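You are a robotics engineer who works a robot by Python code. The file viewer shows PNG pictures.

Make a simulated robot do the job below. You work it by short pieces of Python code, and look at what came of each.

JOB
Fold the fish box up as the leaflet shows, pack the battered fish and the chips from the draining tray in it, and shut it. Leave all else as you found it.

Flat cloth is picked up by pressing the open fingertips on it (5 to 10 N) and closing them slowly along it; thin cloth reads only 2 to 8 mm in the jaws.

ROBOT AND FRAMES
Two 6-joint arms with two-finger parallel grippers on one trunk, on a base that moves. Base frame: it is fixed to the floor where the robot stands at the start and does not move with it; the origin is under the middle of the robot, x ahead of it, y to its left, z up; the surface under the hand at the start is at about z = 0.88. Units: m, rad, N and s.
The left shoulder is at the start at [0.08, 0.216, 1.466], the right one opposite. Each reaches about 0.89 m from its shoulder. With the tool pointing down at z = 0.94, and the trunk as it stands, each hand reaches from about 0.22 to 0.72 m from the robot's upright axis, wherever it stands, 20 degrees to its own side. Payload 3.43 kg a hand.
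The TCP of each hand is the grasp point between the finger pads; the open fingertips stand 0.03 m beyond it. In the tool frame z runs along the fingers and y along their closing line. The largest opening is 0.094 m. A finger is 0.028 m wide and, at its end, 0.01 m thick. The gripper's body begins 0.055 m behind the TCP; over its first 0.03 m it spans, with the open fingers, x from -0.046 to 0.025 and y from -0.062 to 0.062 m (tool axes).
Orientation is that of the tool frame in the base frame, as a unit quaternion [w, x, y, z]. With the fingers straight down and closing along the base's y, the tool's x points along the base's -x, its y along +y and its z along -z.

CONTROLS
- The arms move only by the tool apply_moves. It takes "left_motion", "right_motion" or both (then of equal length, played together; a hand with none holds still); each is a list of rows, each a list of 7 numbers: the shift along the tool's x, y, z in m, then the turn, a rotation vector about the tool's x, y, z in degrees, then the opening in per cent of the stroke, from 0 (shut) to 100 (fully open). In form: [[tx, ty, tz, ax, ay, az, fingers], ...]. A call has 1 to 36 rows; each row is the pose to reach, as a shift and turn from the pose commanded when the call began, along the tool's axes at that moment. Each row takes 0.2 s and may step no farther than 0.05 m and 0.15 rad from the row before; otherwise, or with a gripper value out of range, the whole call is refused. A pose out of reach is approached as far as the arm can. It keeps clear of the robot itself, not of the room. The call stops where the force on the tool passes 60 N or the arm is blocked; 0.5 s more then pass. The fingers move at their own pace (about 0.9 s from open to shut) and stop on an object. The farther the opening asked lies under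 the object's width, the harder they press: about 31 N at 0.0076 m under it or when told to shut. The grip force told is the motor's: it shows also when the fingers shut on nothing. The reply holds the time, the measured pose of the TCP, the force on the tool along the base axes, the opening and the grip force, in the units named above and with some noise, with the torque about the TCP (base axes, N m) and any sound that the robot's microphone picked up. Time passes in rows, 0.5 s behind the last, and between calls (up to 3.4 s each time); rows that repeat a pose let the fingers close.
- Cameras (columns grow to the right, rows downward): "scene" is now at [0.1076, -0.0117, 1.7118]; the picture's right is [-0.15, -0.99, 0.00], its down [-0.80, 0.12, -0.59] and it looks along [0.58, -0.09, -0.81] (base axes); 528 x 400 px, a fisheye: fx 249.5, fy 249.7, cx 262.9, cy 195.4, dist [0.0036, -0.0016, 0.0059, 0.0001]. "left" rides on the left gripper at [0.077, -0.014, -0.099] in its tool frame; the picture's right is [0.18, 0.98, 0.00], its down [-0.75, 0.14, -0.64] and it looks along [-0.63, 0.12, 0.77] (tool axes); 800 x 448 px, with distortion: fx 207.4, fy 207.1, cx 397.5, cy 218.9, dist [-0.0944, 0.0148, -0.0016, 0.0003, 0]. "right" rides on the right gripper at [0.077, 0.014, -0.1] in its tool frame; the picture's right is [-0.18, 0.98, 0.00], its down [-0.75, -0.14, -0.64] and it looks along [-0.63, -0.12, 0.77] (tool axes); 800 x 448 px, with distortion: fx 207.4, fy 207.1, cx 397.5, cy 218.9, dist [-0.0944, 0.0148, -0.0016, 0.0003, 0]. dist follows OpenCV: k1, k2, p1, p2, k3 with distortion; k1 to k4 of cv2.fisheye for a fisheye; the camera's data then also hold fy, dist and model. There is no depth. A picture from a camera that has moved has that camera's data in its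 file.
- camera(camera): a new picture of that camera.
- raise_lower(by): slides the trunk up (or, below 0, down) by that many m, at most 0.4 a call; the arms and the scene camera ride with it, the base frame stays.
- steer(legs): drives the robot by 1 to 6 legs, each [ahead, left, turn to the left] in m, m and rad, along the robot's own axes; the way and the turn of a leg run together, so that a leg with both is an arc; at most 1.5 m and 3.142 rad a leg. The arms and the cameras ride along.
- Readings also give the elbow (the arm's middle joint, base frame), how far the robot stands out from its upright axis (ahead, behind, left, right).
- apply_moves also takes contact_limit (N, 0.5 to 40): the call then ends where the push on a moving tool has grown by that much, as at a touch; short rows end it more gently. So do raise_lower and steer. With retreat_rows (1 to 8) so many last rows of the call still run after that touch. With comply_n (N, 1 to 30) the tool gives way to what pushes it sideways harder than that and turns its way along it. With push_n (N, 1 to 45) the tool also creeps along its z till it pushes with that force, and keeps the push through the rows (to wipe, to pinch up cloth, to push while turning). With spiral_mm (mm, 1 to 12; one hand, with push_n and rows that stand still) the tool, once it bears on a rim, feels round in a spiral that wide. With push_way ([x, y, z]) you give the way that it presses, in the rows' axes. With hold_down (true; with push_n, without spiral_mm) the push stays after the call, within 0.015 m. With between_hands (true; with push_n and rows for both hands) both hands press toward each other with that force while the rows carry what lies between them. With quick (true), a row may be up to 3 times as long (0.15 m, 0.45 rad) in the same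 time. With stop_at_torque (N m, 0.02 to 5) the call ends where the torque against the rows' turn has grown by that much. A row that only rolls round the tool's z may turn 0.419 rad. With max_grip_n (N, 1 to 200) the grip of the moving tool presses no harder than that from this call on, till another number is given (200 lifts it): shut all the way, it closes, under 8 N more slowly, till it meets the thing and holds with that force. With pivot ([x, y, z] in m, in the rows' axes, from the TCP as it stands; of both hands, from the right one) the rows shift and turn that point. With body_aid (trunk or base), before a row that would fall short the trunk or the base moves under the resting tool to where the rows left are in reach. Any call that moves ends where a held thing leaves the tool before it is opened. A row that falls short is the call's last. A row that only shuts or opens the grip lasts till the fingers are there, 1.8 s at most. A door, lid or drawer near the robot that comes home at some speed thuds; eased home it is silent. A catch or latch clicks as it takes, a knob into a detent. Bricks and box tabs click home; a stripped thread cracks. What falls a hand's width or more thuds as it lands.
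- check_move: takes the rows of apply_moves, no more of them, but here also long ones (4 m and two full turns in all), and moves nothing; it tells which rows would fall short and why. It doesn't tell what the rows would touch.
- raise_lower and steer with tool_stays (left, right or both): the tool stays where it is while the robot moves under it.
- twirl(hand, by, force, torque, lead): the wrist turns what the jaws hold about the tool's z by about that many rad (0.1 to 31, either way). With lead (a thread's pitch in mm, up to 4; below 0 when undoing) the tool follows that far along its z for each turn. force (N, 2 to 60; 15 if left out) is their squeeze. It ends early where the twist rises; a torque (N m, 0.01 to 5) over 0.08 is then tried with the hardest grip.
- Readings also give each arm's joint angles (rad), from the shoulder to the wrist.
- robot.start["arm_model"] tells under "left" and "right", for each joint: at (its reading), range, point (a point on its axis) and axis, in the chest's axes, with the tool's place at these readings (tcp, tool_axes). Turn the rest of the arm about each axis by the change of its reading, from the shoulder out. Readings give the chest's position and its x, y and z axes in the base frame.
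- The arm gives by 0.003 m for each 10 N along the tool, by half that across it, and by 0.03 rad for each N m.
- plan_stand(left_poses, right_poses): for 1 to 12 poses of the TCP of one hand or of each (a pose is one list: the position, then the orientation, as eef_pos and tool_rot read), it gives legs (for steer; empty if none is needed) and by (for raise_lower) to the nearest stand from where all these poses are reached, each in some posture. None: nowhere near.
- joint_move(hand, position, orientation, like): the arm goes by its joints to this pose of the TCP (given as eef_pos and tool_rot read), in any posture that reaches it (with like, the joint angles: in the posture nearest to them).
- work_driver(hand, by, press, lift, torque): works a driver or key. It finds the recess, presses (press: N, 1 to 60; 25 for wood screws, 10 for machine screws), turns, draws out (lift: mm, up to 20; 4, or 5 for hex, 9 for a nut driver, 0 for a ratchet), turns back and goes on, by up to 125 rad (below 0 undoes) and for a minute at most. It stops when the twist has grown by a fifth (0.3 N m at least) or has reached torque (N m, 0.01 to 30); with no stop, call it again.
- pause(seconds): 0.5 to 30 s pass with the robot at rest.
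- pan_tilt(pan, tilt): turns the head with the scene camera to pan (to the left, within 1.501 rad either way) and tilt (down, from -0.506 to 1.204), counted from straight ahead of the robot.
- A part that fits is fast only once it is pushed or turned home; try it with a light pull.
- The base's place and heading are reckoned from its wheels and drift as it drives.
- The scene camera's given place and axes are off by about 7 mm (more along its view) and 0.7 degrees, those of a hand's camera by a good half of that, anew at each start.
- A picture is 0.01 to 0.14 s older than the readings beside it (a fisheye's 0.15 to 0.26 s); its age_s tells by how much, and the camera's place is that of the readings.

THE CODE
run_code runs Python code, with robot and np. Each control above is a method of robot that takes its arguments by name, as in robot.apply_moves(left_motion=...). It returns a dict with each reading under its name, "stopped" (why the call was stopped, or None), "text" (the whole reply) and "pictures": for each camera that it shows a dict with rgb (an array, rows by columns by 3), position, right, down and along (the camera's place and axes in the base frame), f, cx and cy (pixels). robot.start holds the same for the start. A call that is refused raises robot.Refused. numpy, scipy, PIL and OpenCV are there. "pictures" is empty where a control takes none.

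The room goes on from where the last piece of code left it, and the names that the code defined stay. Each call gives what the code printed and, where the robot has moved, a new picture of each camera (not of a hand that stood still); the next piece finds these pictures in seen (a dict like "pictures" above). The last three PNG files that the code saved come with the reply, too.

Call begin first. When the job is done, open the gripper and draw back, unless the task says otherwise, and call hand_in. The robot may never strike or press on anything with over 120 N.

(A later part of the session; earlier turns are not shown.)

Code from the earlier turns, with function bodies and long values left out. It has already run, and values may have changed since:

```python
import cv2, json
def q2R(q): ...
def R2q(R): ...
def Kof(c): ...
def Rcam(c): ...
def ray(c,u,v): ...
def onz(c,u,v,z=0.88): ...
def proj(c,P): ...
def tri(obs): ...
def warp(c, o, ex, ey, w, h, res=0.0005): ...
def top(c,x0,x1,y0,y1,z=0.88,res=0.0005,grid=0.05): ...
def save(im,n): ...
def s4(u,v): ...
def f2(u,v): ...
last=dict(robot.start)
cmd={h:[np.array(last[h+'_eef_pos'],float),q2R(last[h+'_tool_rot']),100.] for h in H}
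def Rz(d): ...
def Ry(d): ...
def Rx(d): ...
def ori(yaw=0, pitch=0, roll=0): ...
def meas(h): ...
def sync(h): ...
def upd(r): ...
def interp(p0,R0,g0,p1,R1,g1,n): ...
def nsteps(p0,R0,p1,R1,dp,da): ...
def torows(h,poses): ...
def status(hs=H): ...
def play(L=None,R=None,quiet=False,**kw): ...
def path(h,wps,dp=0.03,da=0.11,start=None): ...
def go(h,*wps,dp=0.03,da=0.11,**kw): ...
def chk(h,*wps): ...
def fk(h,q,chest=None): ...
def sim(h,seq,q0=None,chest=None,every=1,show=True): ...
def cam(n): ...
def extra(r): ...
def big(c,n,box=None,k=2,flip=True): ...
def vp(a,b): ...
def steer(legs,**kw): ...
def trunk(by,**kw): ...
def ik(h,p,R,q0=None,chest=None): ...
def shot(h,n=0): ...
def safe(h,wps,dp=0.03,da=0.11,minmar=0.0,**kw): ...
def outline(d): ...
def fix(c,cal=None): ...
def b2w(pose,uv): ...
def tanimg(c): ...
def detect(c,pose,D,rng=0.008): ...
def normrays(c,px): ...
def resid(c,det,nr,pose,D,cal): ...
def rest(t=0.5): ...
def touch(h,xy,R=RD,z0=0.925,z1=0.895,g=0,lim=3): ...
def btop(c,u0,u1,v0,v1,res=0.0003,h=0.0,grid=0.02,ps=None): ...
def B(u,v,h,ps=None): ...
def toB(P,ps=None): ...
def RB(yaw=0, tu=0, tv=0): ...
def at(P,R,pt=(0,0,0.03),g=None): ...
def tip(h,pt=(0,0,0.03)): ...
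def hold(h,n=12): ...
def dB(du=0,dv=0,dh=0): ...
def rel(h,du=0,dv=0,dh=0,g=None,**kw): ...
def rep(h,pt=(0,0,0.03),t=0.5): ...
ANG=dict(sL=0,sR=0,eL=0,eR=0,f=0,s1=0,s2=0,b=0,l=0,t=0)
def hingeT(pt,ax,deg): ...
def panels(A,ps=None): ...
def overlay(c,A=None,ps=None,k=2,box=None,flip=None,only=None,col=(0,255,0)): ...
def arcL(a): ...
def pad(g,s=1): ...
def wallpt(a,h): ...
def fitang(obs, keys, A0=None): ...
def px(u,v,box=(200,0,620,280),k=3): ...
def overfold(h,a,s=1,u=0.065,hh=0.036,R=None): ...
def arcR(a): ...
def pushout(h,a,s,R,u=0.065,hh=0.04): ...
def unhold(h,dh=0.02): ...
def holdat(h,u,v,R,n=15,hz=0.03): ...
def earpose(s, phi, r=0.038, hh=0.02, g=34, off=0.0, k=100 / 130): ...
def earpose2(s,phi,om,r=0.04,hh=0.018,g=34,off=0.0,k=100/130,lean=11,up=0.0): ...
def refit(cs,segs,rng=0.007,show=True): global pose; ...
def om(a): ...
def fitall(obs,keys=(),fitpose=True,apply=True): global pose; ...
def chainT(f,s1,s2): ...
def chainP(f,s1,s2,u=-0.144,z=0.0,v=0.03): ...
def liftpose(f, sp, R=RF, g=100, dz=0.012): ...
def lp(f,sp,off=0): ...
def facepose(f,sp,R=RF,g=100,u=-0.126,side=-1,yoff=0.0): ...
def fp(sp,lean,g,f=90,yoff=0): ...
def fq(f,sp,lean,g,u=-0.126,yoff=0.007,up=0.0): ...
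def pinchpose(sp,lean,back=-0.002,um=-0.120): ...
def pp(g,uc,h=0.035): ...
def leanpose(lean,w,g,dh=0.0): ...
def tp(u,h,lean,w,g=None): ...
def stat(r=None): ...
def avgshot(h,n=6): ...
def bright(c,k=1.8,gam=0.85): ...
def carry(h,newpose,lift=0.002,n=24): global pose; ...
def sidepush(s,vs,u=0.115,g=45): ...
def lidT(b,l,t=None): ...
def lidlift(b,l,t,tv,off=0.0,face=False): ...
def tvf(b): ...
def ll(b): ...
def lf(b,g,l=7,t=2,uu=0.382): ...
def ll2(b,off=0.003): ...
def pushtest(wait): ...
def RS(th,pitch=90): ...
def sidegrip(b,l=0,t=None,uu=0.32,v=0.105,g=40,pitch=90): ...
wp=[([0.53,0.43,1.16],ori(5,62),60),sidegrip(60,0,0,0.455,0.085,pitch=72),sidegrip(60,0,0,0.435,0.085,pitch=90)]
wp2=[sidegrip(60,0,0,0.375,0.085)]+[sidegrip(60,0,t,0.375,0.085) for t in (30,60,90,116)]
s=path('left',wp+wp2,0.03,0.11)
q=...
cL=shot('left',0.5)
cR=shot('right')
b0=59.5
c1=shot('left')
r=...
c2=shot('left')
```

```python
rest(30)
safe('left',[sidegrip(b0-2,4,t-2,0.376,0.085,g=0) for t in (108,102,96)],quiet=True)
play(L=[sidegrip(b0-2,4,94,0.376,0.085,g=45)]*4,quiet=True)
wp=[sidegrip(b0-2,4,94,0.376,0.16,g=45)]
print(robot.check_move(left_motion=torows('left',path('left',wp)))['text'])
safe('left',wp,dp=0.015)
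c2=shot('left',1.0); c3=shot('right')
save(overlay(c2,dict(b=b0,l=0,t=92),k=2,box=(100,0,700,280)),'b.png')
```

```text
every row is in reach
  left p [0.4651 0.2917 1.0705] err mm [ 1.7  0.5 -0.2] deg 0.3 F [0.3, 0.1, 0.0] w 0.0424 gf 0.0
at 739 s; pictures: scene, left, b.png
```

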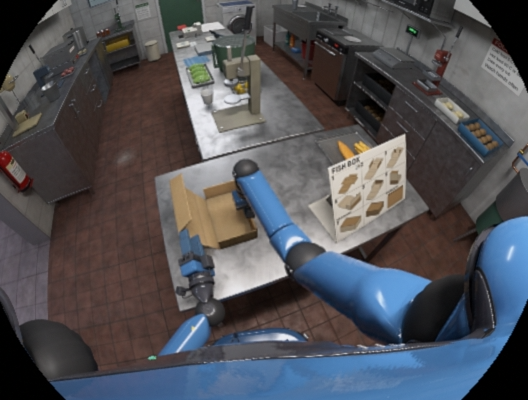

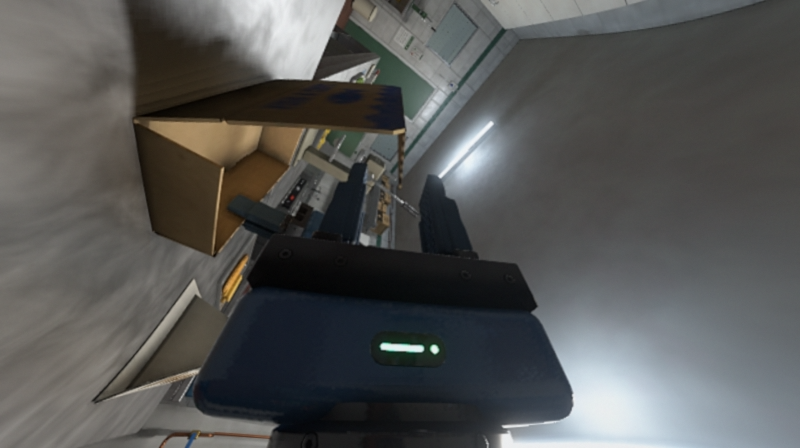

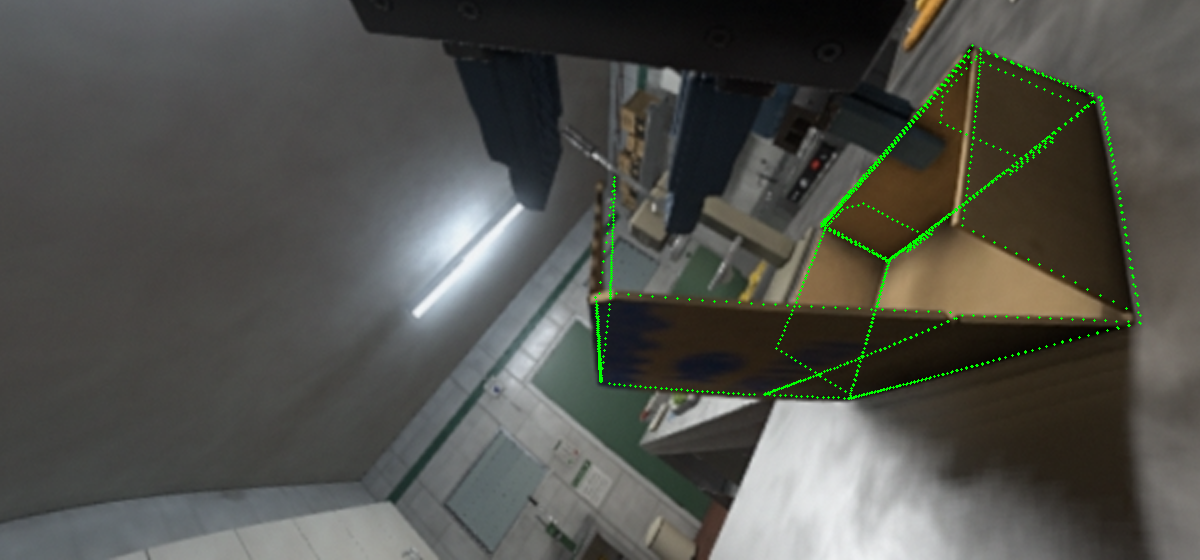

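```python
ANG.update(b=60,l=0,t=87)
p=cmd['left'][0]
wp=[(p+[0.0,0.01,0.0],RS(120),45),(p+[0.0,0.03,0.0],RS(90,80),45),(p+[-0.01,0.06,0.02],ori(5,55),45),([0.46,0.37,1.09],ori(0,40),100)]
s=path('left',wp,0.03,0.09); sim('left',s); print(robot.check_move(left_motion=torows('left',s))['text'])
play(L=s)
play(R=[(cmd['right'][0],cmd['right'][1],50)]*4,quiet=True)
safe('right',[at(B(0.003,0.035,0.095),RB(-90,3,-3),g=50),([0.52,0.02,1.03],ori(0,20),100),([0.47,-0.04,1.09],ori(0,40),100)],dp=0.02)
def head(pan,tilt):
    upd(robot.pan_tilt(pan=pan,tilt=tilt)); rest(0.5); c=cam('scene'); c['hand']='scene'; return c
s1=head(-1.1,0.8); big(s1,'a.png',None,2.5,False)
s2=head(-1.5,0.9); big(s2,'b.png',None,2.5,False)
```

```text
left rows 24 worst margin,row,joint (0.107, 22, 3) err 0.0000 jump 0.20 q end [ 0.02 -0.33  0.    2.45  0.01 -1.42 -0.02]
every row is in reach
  left p [0.462  0.3716 1.0908] err mm [2.  1.6 0.8] deg 0.3 F [0.6, -0.4, 0.7] w 0.0939 gf 0.1
  right p [ 0.4708 -0.0404  1.0919] err mm [ 0.8 -0.4  1.9] deg 0.3 F [-0.6, 0.8, 0.2] w 0.0938 gf 0.1
at 754 s; pictures: scene, right, left, a.png, b.png
```

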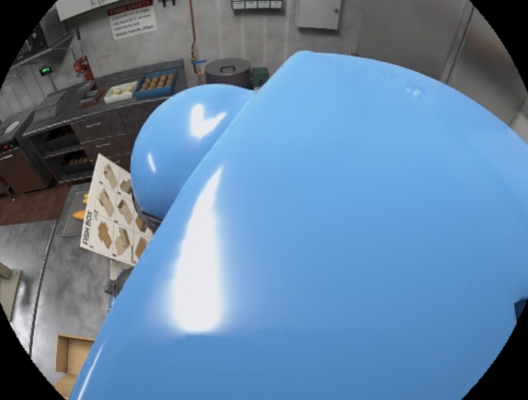

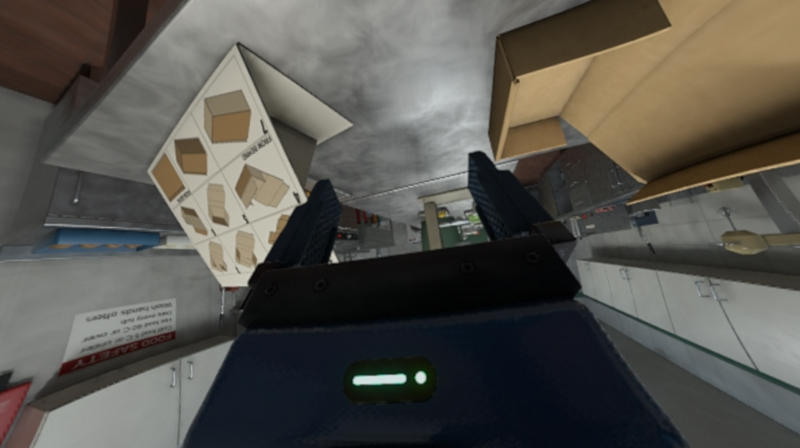

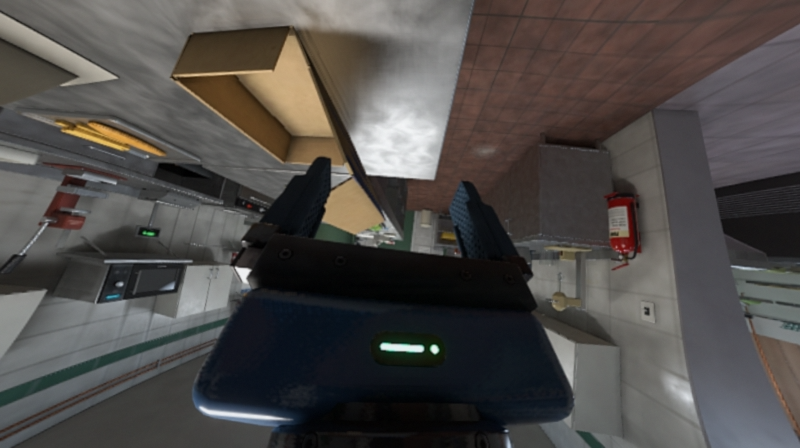

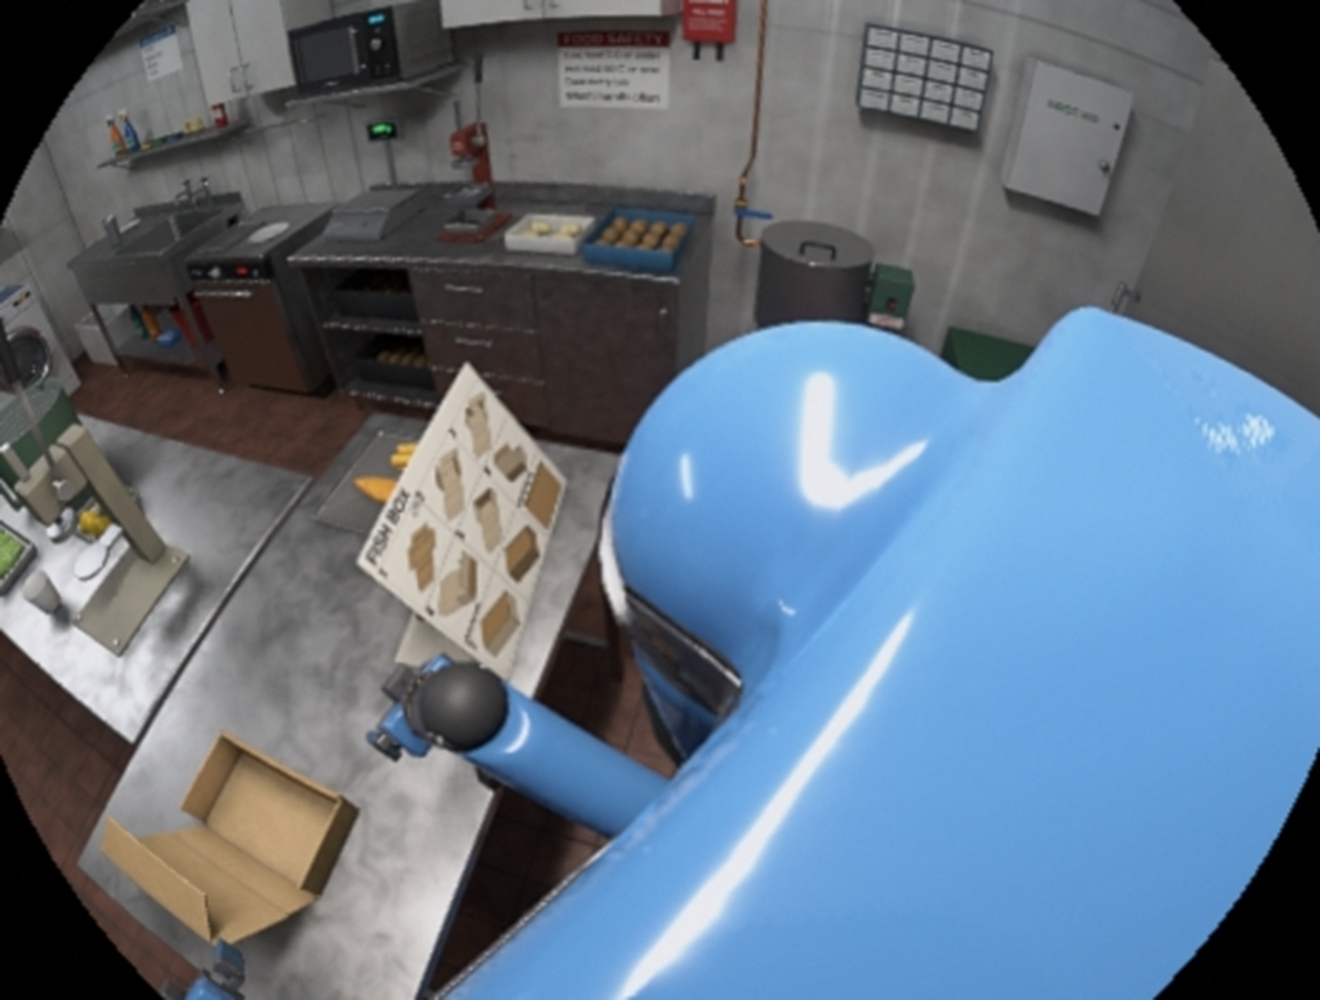

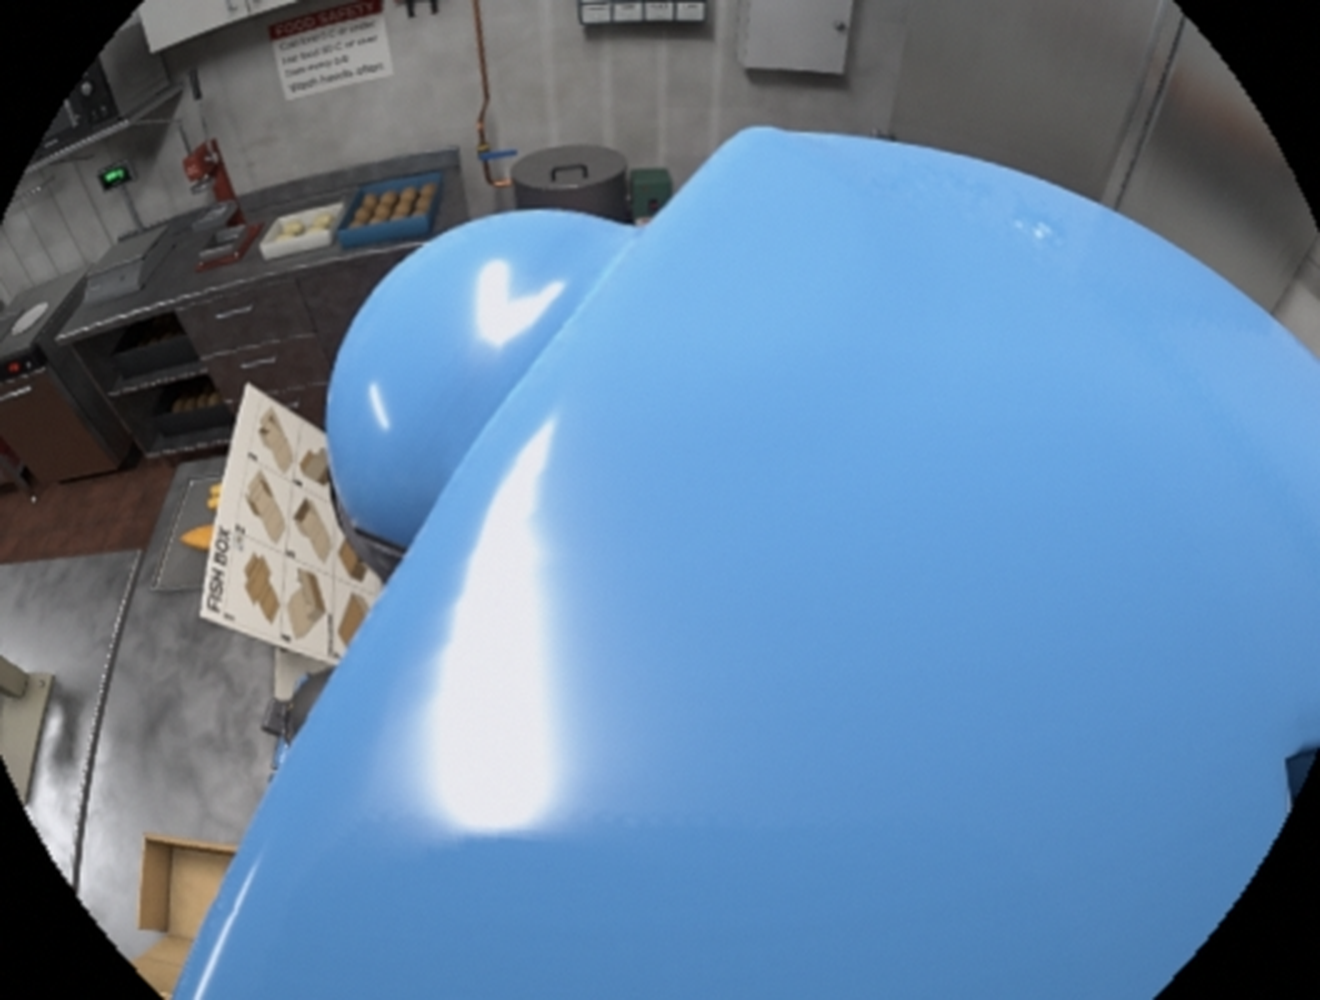

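```python
head(-0.15,0.94)
wp=[([0.6,0.01,1.06],ori(0,25),100),([0.72,0.0,1.04],ori(-30,22),100),([0.78,-0.04,1.02],ori(-50,28),100)]
s=path('right',wp); q=sim('right',s); print([np.round(x,3) for x in fk('right',q)[2][3:]])
safe('right',wp)
cT=avgshot('right',3)
print(proj(fix(cT),[[0.92,-0.36,0.9],[0.92,-0.46,0.9]]))
```

```text
right rows 14 worst margin,row,joint (0.224, 0, 3) err 0.0000 jump 0.18 q end [-0.17  0.81  0.    0.74 -0.43 -1.31  1.1 ]
[array([ 0.406, -0.018,  1.244]), array([ 0.505, -0.002,  1.205]), array([0.718, 0.034, 1.201]), array([0.739, 0.009, 1.139])]
  right p [ 0.782  -0.04    1.0232] err mm [2.  0.  3.2] deg 0.4 F [0.0, -0.4, 0.1] w 0.0938 gf 0.1
[[374.7815 225.6344]
 [359.548  238.146 ]]
at 760 s; pictures: scene, right
```

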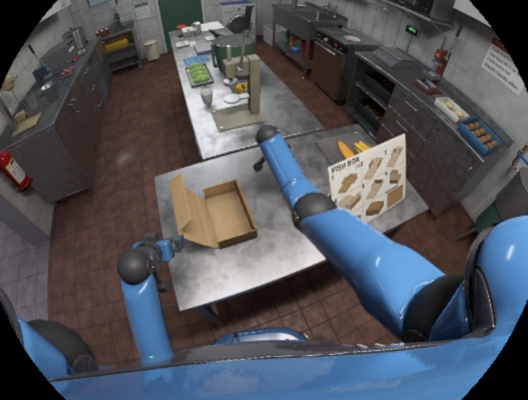

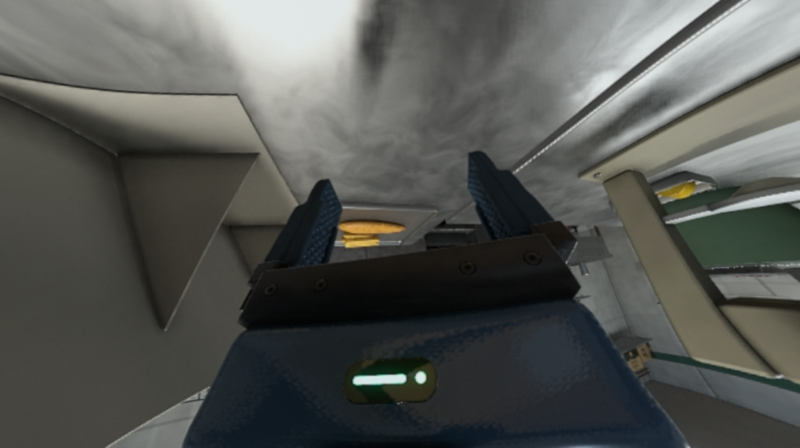

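```python
safe('right',[([0.80,0.0,1.05],ori(5,24),100)])
cT2=avgshot('right',3)
u,v=proj(fix(cT2),[[0.92,-0.42,0.9]])[0].astype(int); print(u,v)
big(cT2,'a.png',(max(0,u-110),v-60,u+130,v+60),6)
safe('right',[([0.6,0.01,1.06],ori(0,25),100),([0.47,-0.04,1.09],ori(0,40),100)],quiet=True)
```

```text
right p [0.8014 0.0001 1.0524] err mm [1.4 0.1 2.4] deg 0.3 F [0.4, 0.1, -0.3] w 0.0938 gf 0.1
154 193
at 765 s; pictures: scene, right, a.png
```

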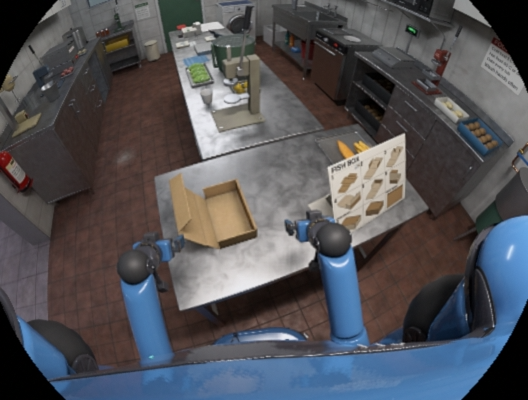

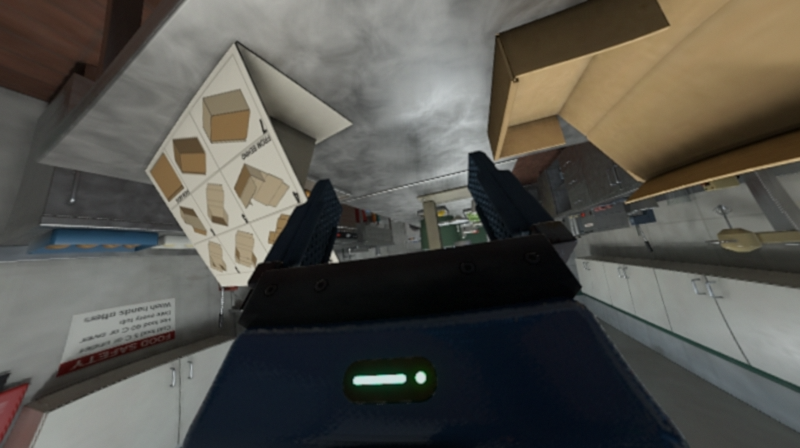

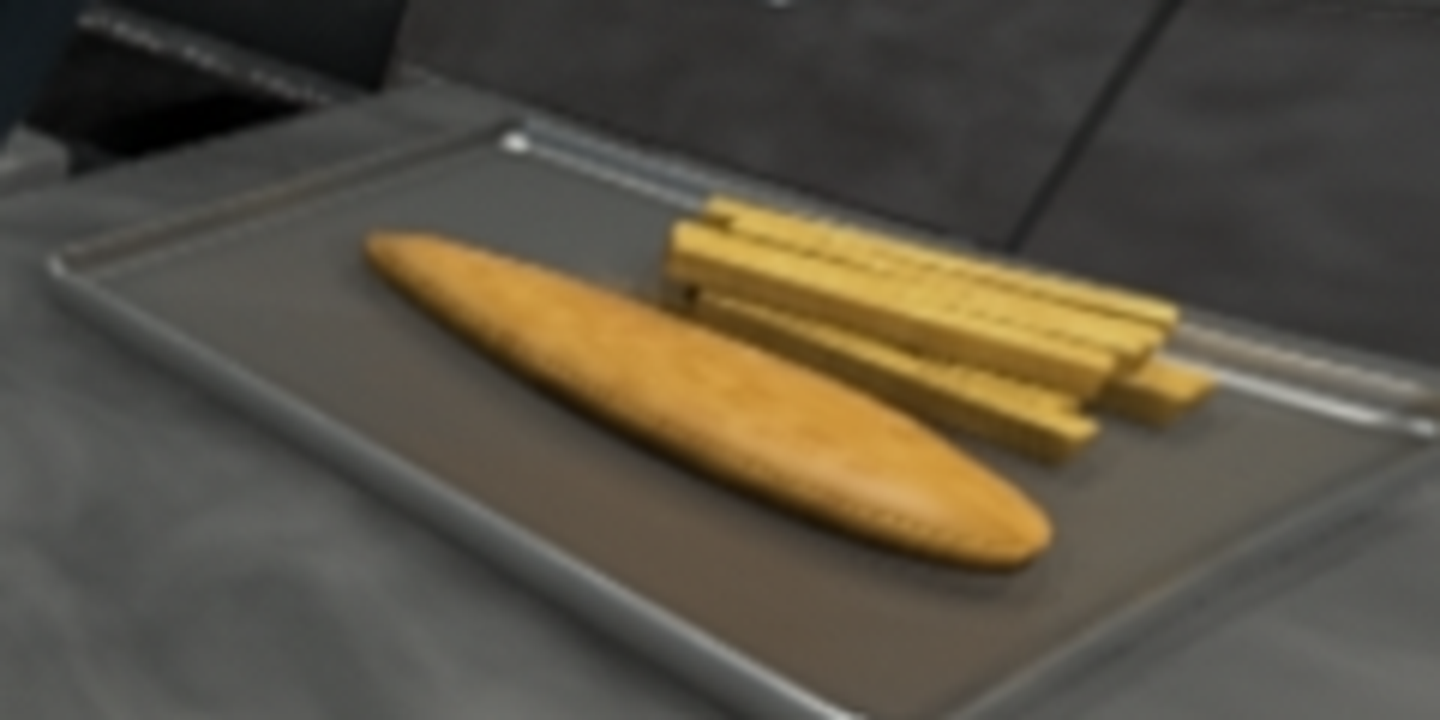

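```python
steer([[-0.2,0,0],[0,0,-1.0]])
s1=head(0.0,0.85); big(s1,'a.png',None,2.5,False)
save(top(s1,-0.8,1.8,-2.2,0.4,z=0.0,res=0.0025,grid=0.2),'b.png')
```

```text
None [-0.1562, 0.1548, -0.984] [0.46, 0.411, 0.346, 0.34]
  left p [ 0.2566 -0.0772  1.091 ] err mm [0. 0. 0.] deg 0.0 F [0.6, -0.5, -0.4] w 0.0939 gf 0.0
  right p [-0.0806 -0.3119  1.0909] err mm [0. 0. 0.] deg 0.0 F [0.0, -0.7, -0.5] w 0.0938 gf 0.1
at 770 s; pictures: scene, right, left, a.png, b.png
```

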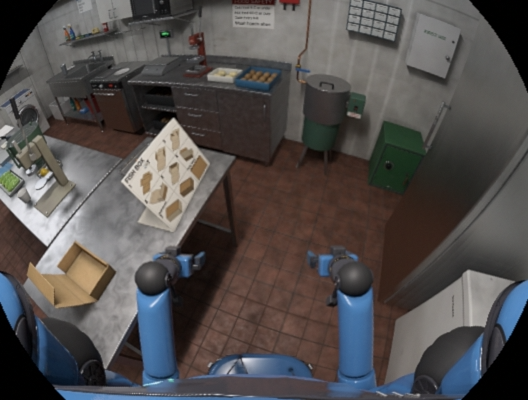

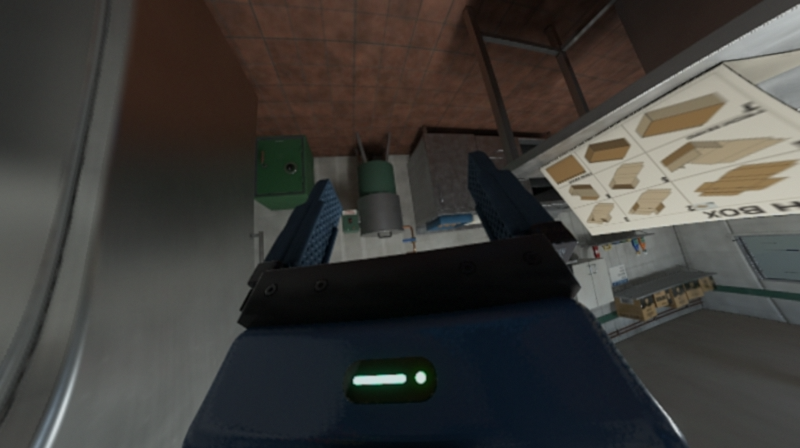

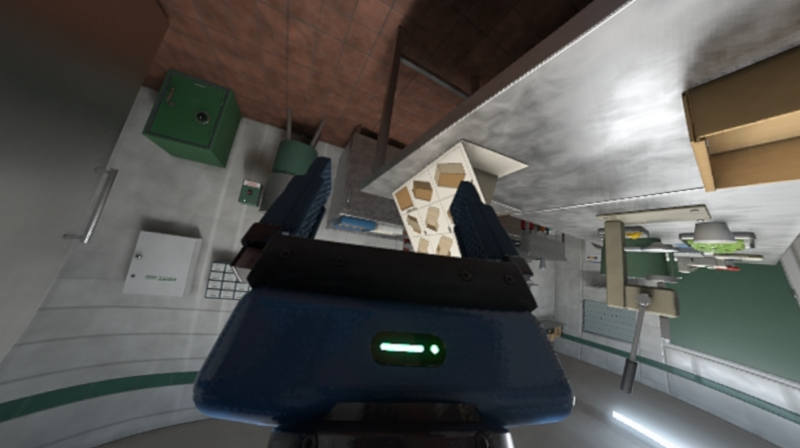

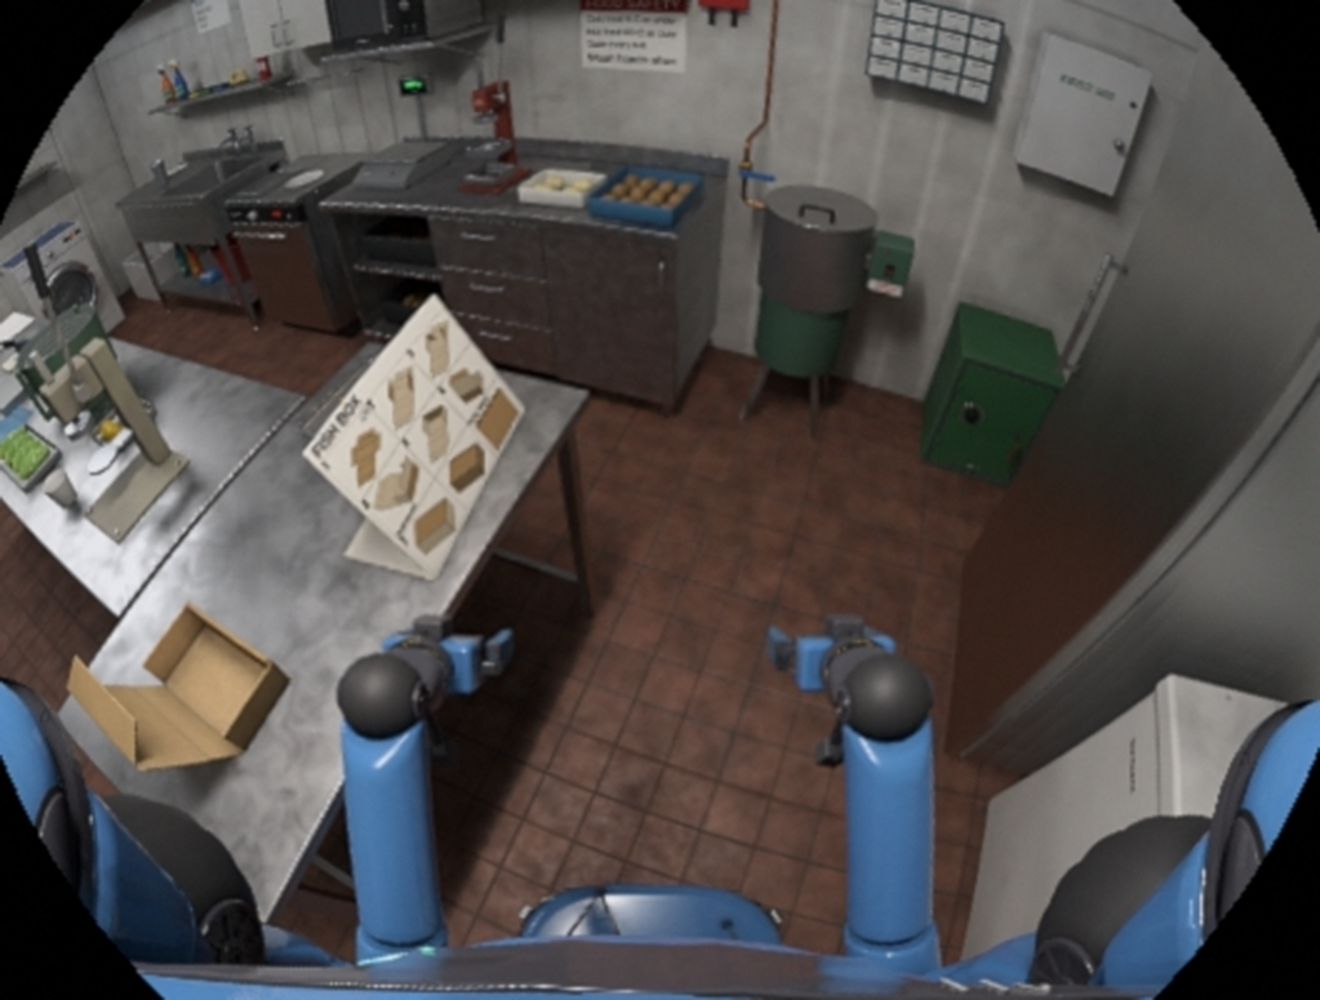

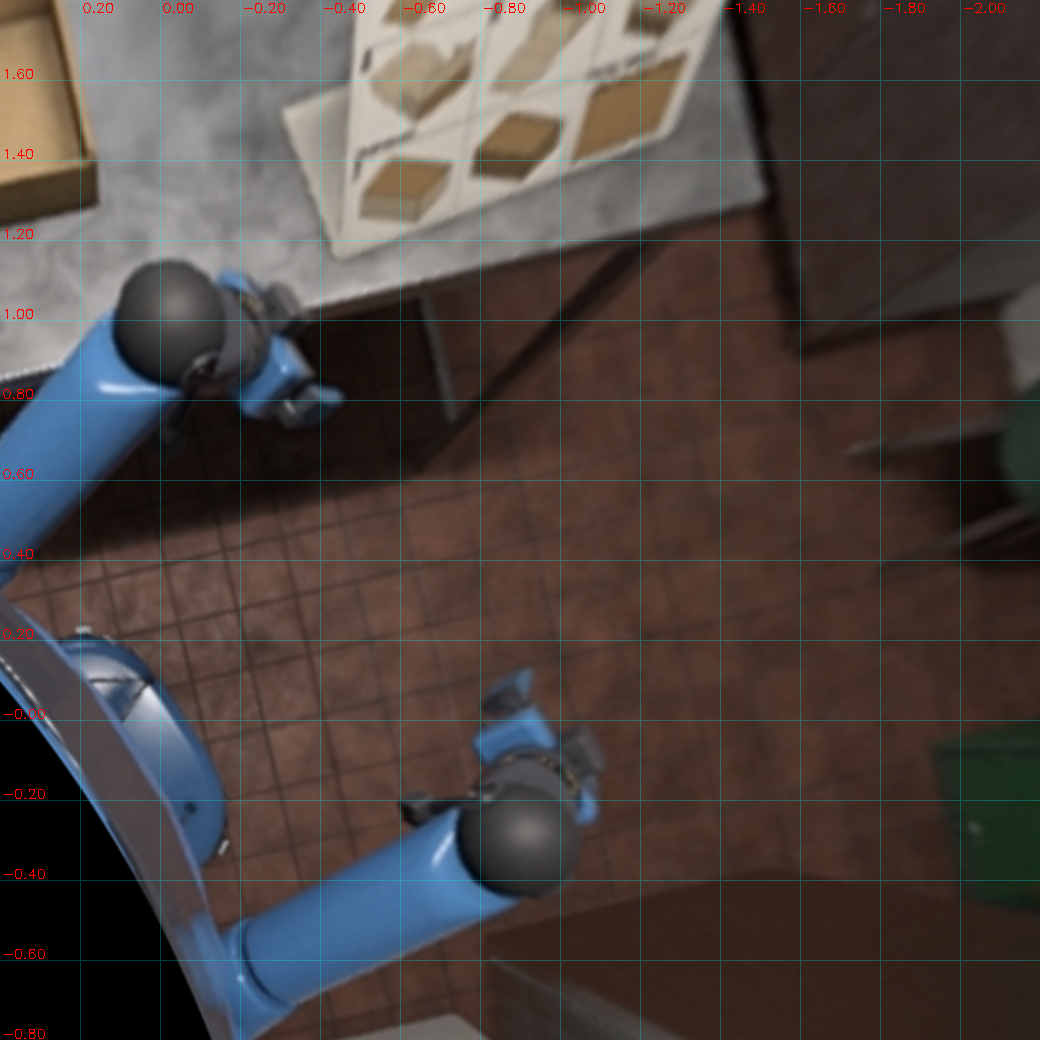

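```python
TH=np.radians(13.2); E1=np.array([np.cos(TH),np.sin(TH)]);E2=np.array([-E1[1],E1[0]]); TC=np.array([0.56,-0.70])
def TW(a,b): return TC+a*E1+b*E2
def toT(P): d=np.array(P[:2])-TC; return np.array([d@E1,d@E2])
def goto(xy,hd=None,**kw):
    x,y,h=last['robot x, y, heading']; d=np.array(xy)-[x,y]
    legs=[]
    if np.linalg.norm(d)>0.003: legs.append([float(d[0]*np.cos(h)+d[1]*np.sin(h)),float(-d[0]*np.sin(h)+d[1]*np.cos(h)),0.0])
    if hd is not None: legs.append([0,0,float((hd-h+np.pi)%(2*np.pi)-np.pi)])
    r=steer(legs,**kw); print('table frame',toT(last['robot x, y, heading']),np.degrees(last['robot x, y, heading'][2]-TH)); return r
print(toT(last['robot x, y, heading']))
goto(last['robot x, y, heading'][:2],TH)
goto(TW(-0.5,-0.43),TH)
s1=head(0.0,0.95); big(s1,'a.png',None,2.5,False)
def ttop(c,a0,a1,b0,b1,z,res,grid):
    o=np.r_[TW(a1,b1),z]; im=warp(fix(c),o,-np.r_[E2,0],-np.r_[E1,0],b1-b0,a1-a0,res).copy(); ov=im.copy()
    for x in np.arange(np.ceil(a0/grid)*grid,a1,grid):
        v=int(round((a1-x)/res)); cv2.line(ov,(0,v),(im.shape[1],v),(0,255,255),1)
        for I in (im,ov): cv2.putText(I,'%.2f'%x,(2,v-2),0,0.45,(255,0,0),1)
    for y in np.arange(np.ceil(b0/grid)*grid,b1,grid):
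        u=int(round((b1-y)/res)); cv2.line(ov,(u,0),(u,im.shape[0]),(0,255,255),1)
        for I in (im,ov): cv2.putText(I,'%.2f'%y,(u+2,12),0,0.45,(255,0,0),1)
    return cv2.addWeighted(im,0.8,ov,0.2,0)
save(ttop(s1,-0.3,1.3,-1.3,0.7,0.885,0.0016,0.1),'b.png')
```

```text
[-0.5021  0.9958]
 None [-0.1635, 0.1482, 0.227] [0.46, 0.342, 0.331, 0.329]
  left p [0.2013 0.4604 1.089 ] err mm [0. 0. 0.] deg 0.0 F [0.1, 0.3, -0.1] w 0.0939 gf 0.0
  right p [0.302  0.0615 1.0914] err mm [0. 0. 0.] deg 0.0 F [-0.3, 0.9, -0.3] w 0.0938 gf 0.1
table frame [-0.5107  0.991 ] -0.1938580505303118
 None [0.1752, -1.2421, 0.227] [0.46, 0.342, 0.321, 0.332]
  left p [ 0.5369 -0.9288  1.0901] err mm [0. 0. 0.] deg 0.0 F [0.3, -0.3, -0.4] w 0.0939 gf 0.2
  right p [ 0.6377 -1.3253  1.0923] err mm [0. 0. 0.] deg 0.0 F [0.0, -0.4, 0.5] w 0.0938 gf 0.1
table frame [-0.4984 -0.4399] -0.1938580505303118
at 784 s; pictures: scene, right, left, a.png, b.png
```

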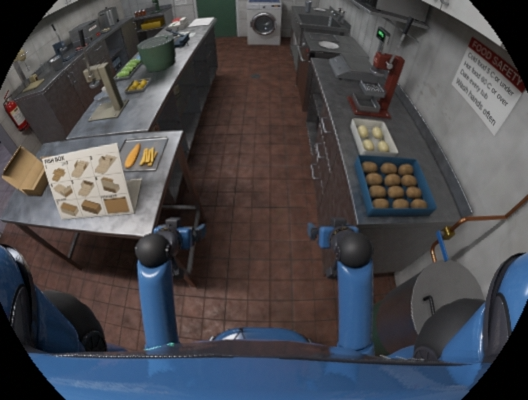

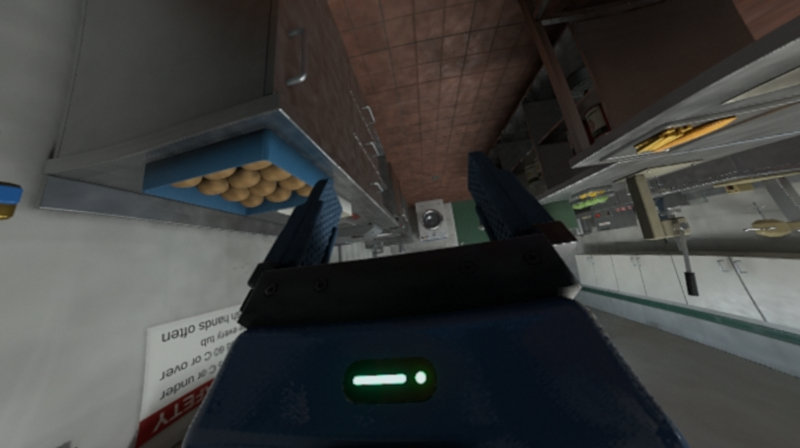

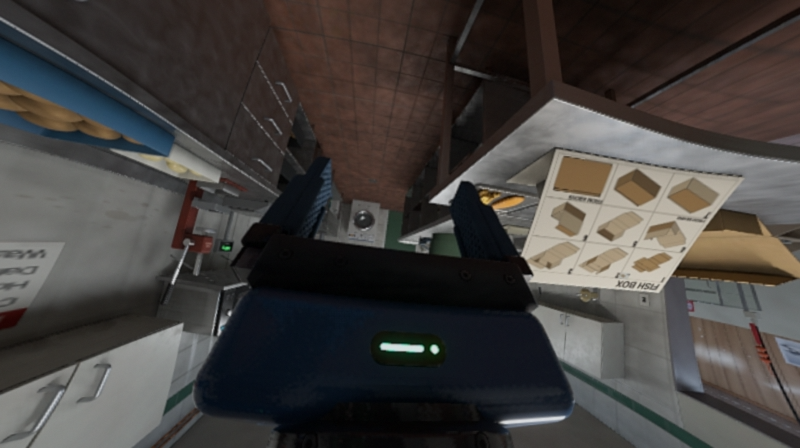

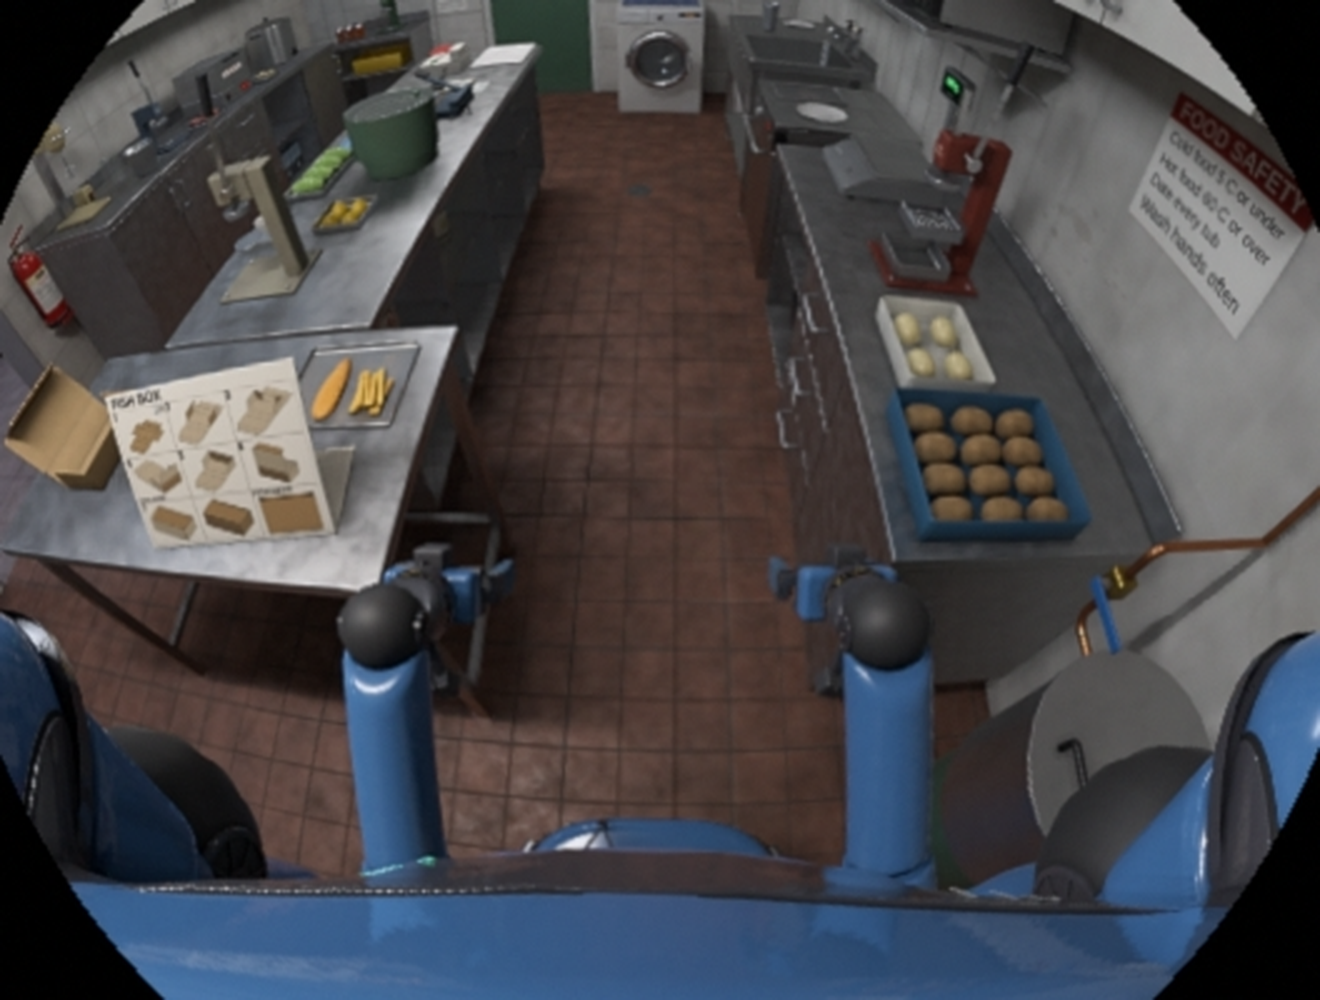

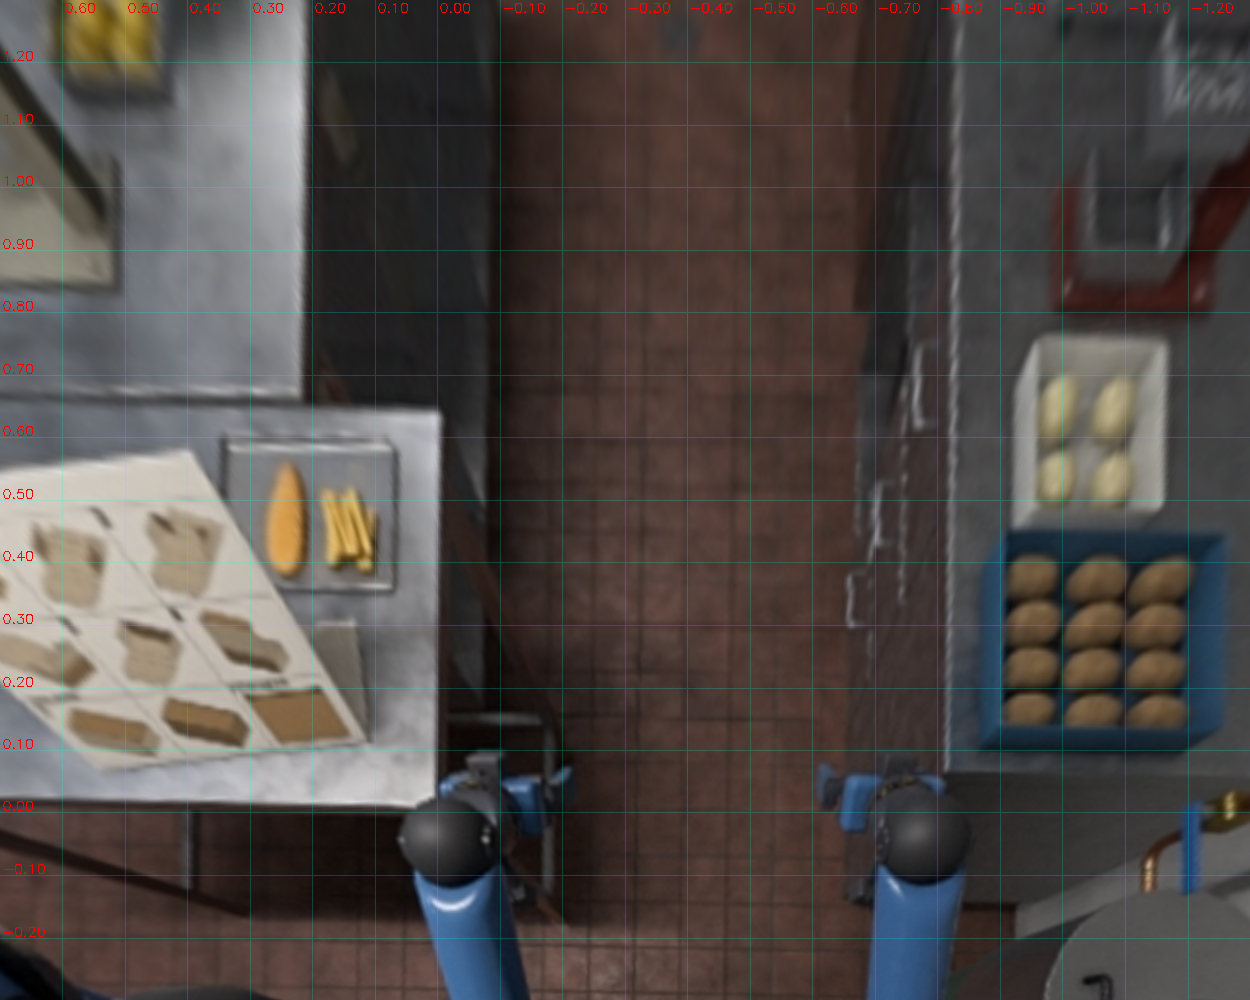

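```python
goto(TW(-0.45,-0.40),TH)
goto(TW(0.2,-0.39),TH)
s1=head(0.0,1.1)
save(ttop(s1,0.0,1.3,-1.1,0.5,0.885,0.0016,0.1),'a.png')
save(ttop(s1,0.0,1.3,-1.1,0.5,0.2,0.0016,0.1),'b.png')
```

```text
None [0.2177, -1.1893, 0.231] [0.459, 0.393, 0.328, 0.324]
  left p [ 0.5718 -0.8803  1.0906] err mm [0. 0. 0.] deg 0.0 F [-0.3, -0.4, -0.1] w 0.0939 gf 0.1
  right p [ 0.6755 -1.2771  1.093 ] err mm [0. 0. 0.] deg 0.0 F [-0.1, 0.0, -0.1] w 0.0938 gf 0.0
table frame [-0.445  -0.3982] 0.03532506752201769
 None [0.8481, -1.0384, 0.234] [0.46, 0.345, 0.329, 0.324]
  left p [ 1.2061 -0.7253  1.0905] err mm [0. 0. 0.] deg 0.0 F [0.1, 0.3, 0.0] w 0.0939 gf 0.0
  right p [ 1.3112 -1.1206  1.0919] err mm [0. 0. 0.] deg 0.0 F [-0.3, -0.7, -1.3] w 0.0938 gf 0.0
table frame [ 0.2032 -0.3952] 0.20721240606126481
at 793 s; pictures: scene, right, left, a.png, b.png
```

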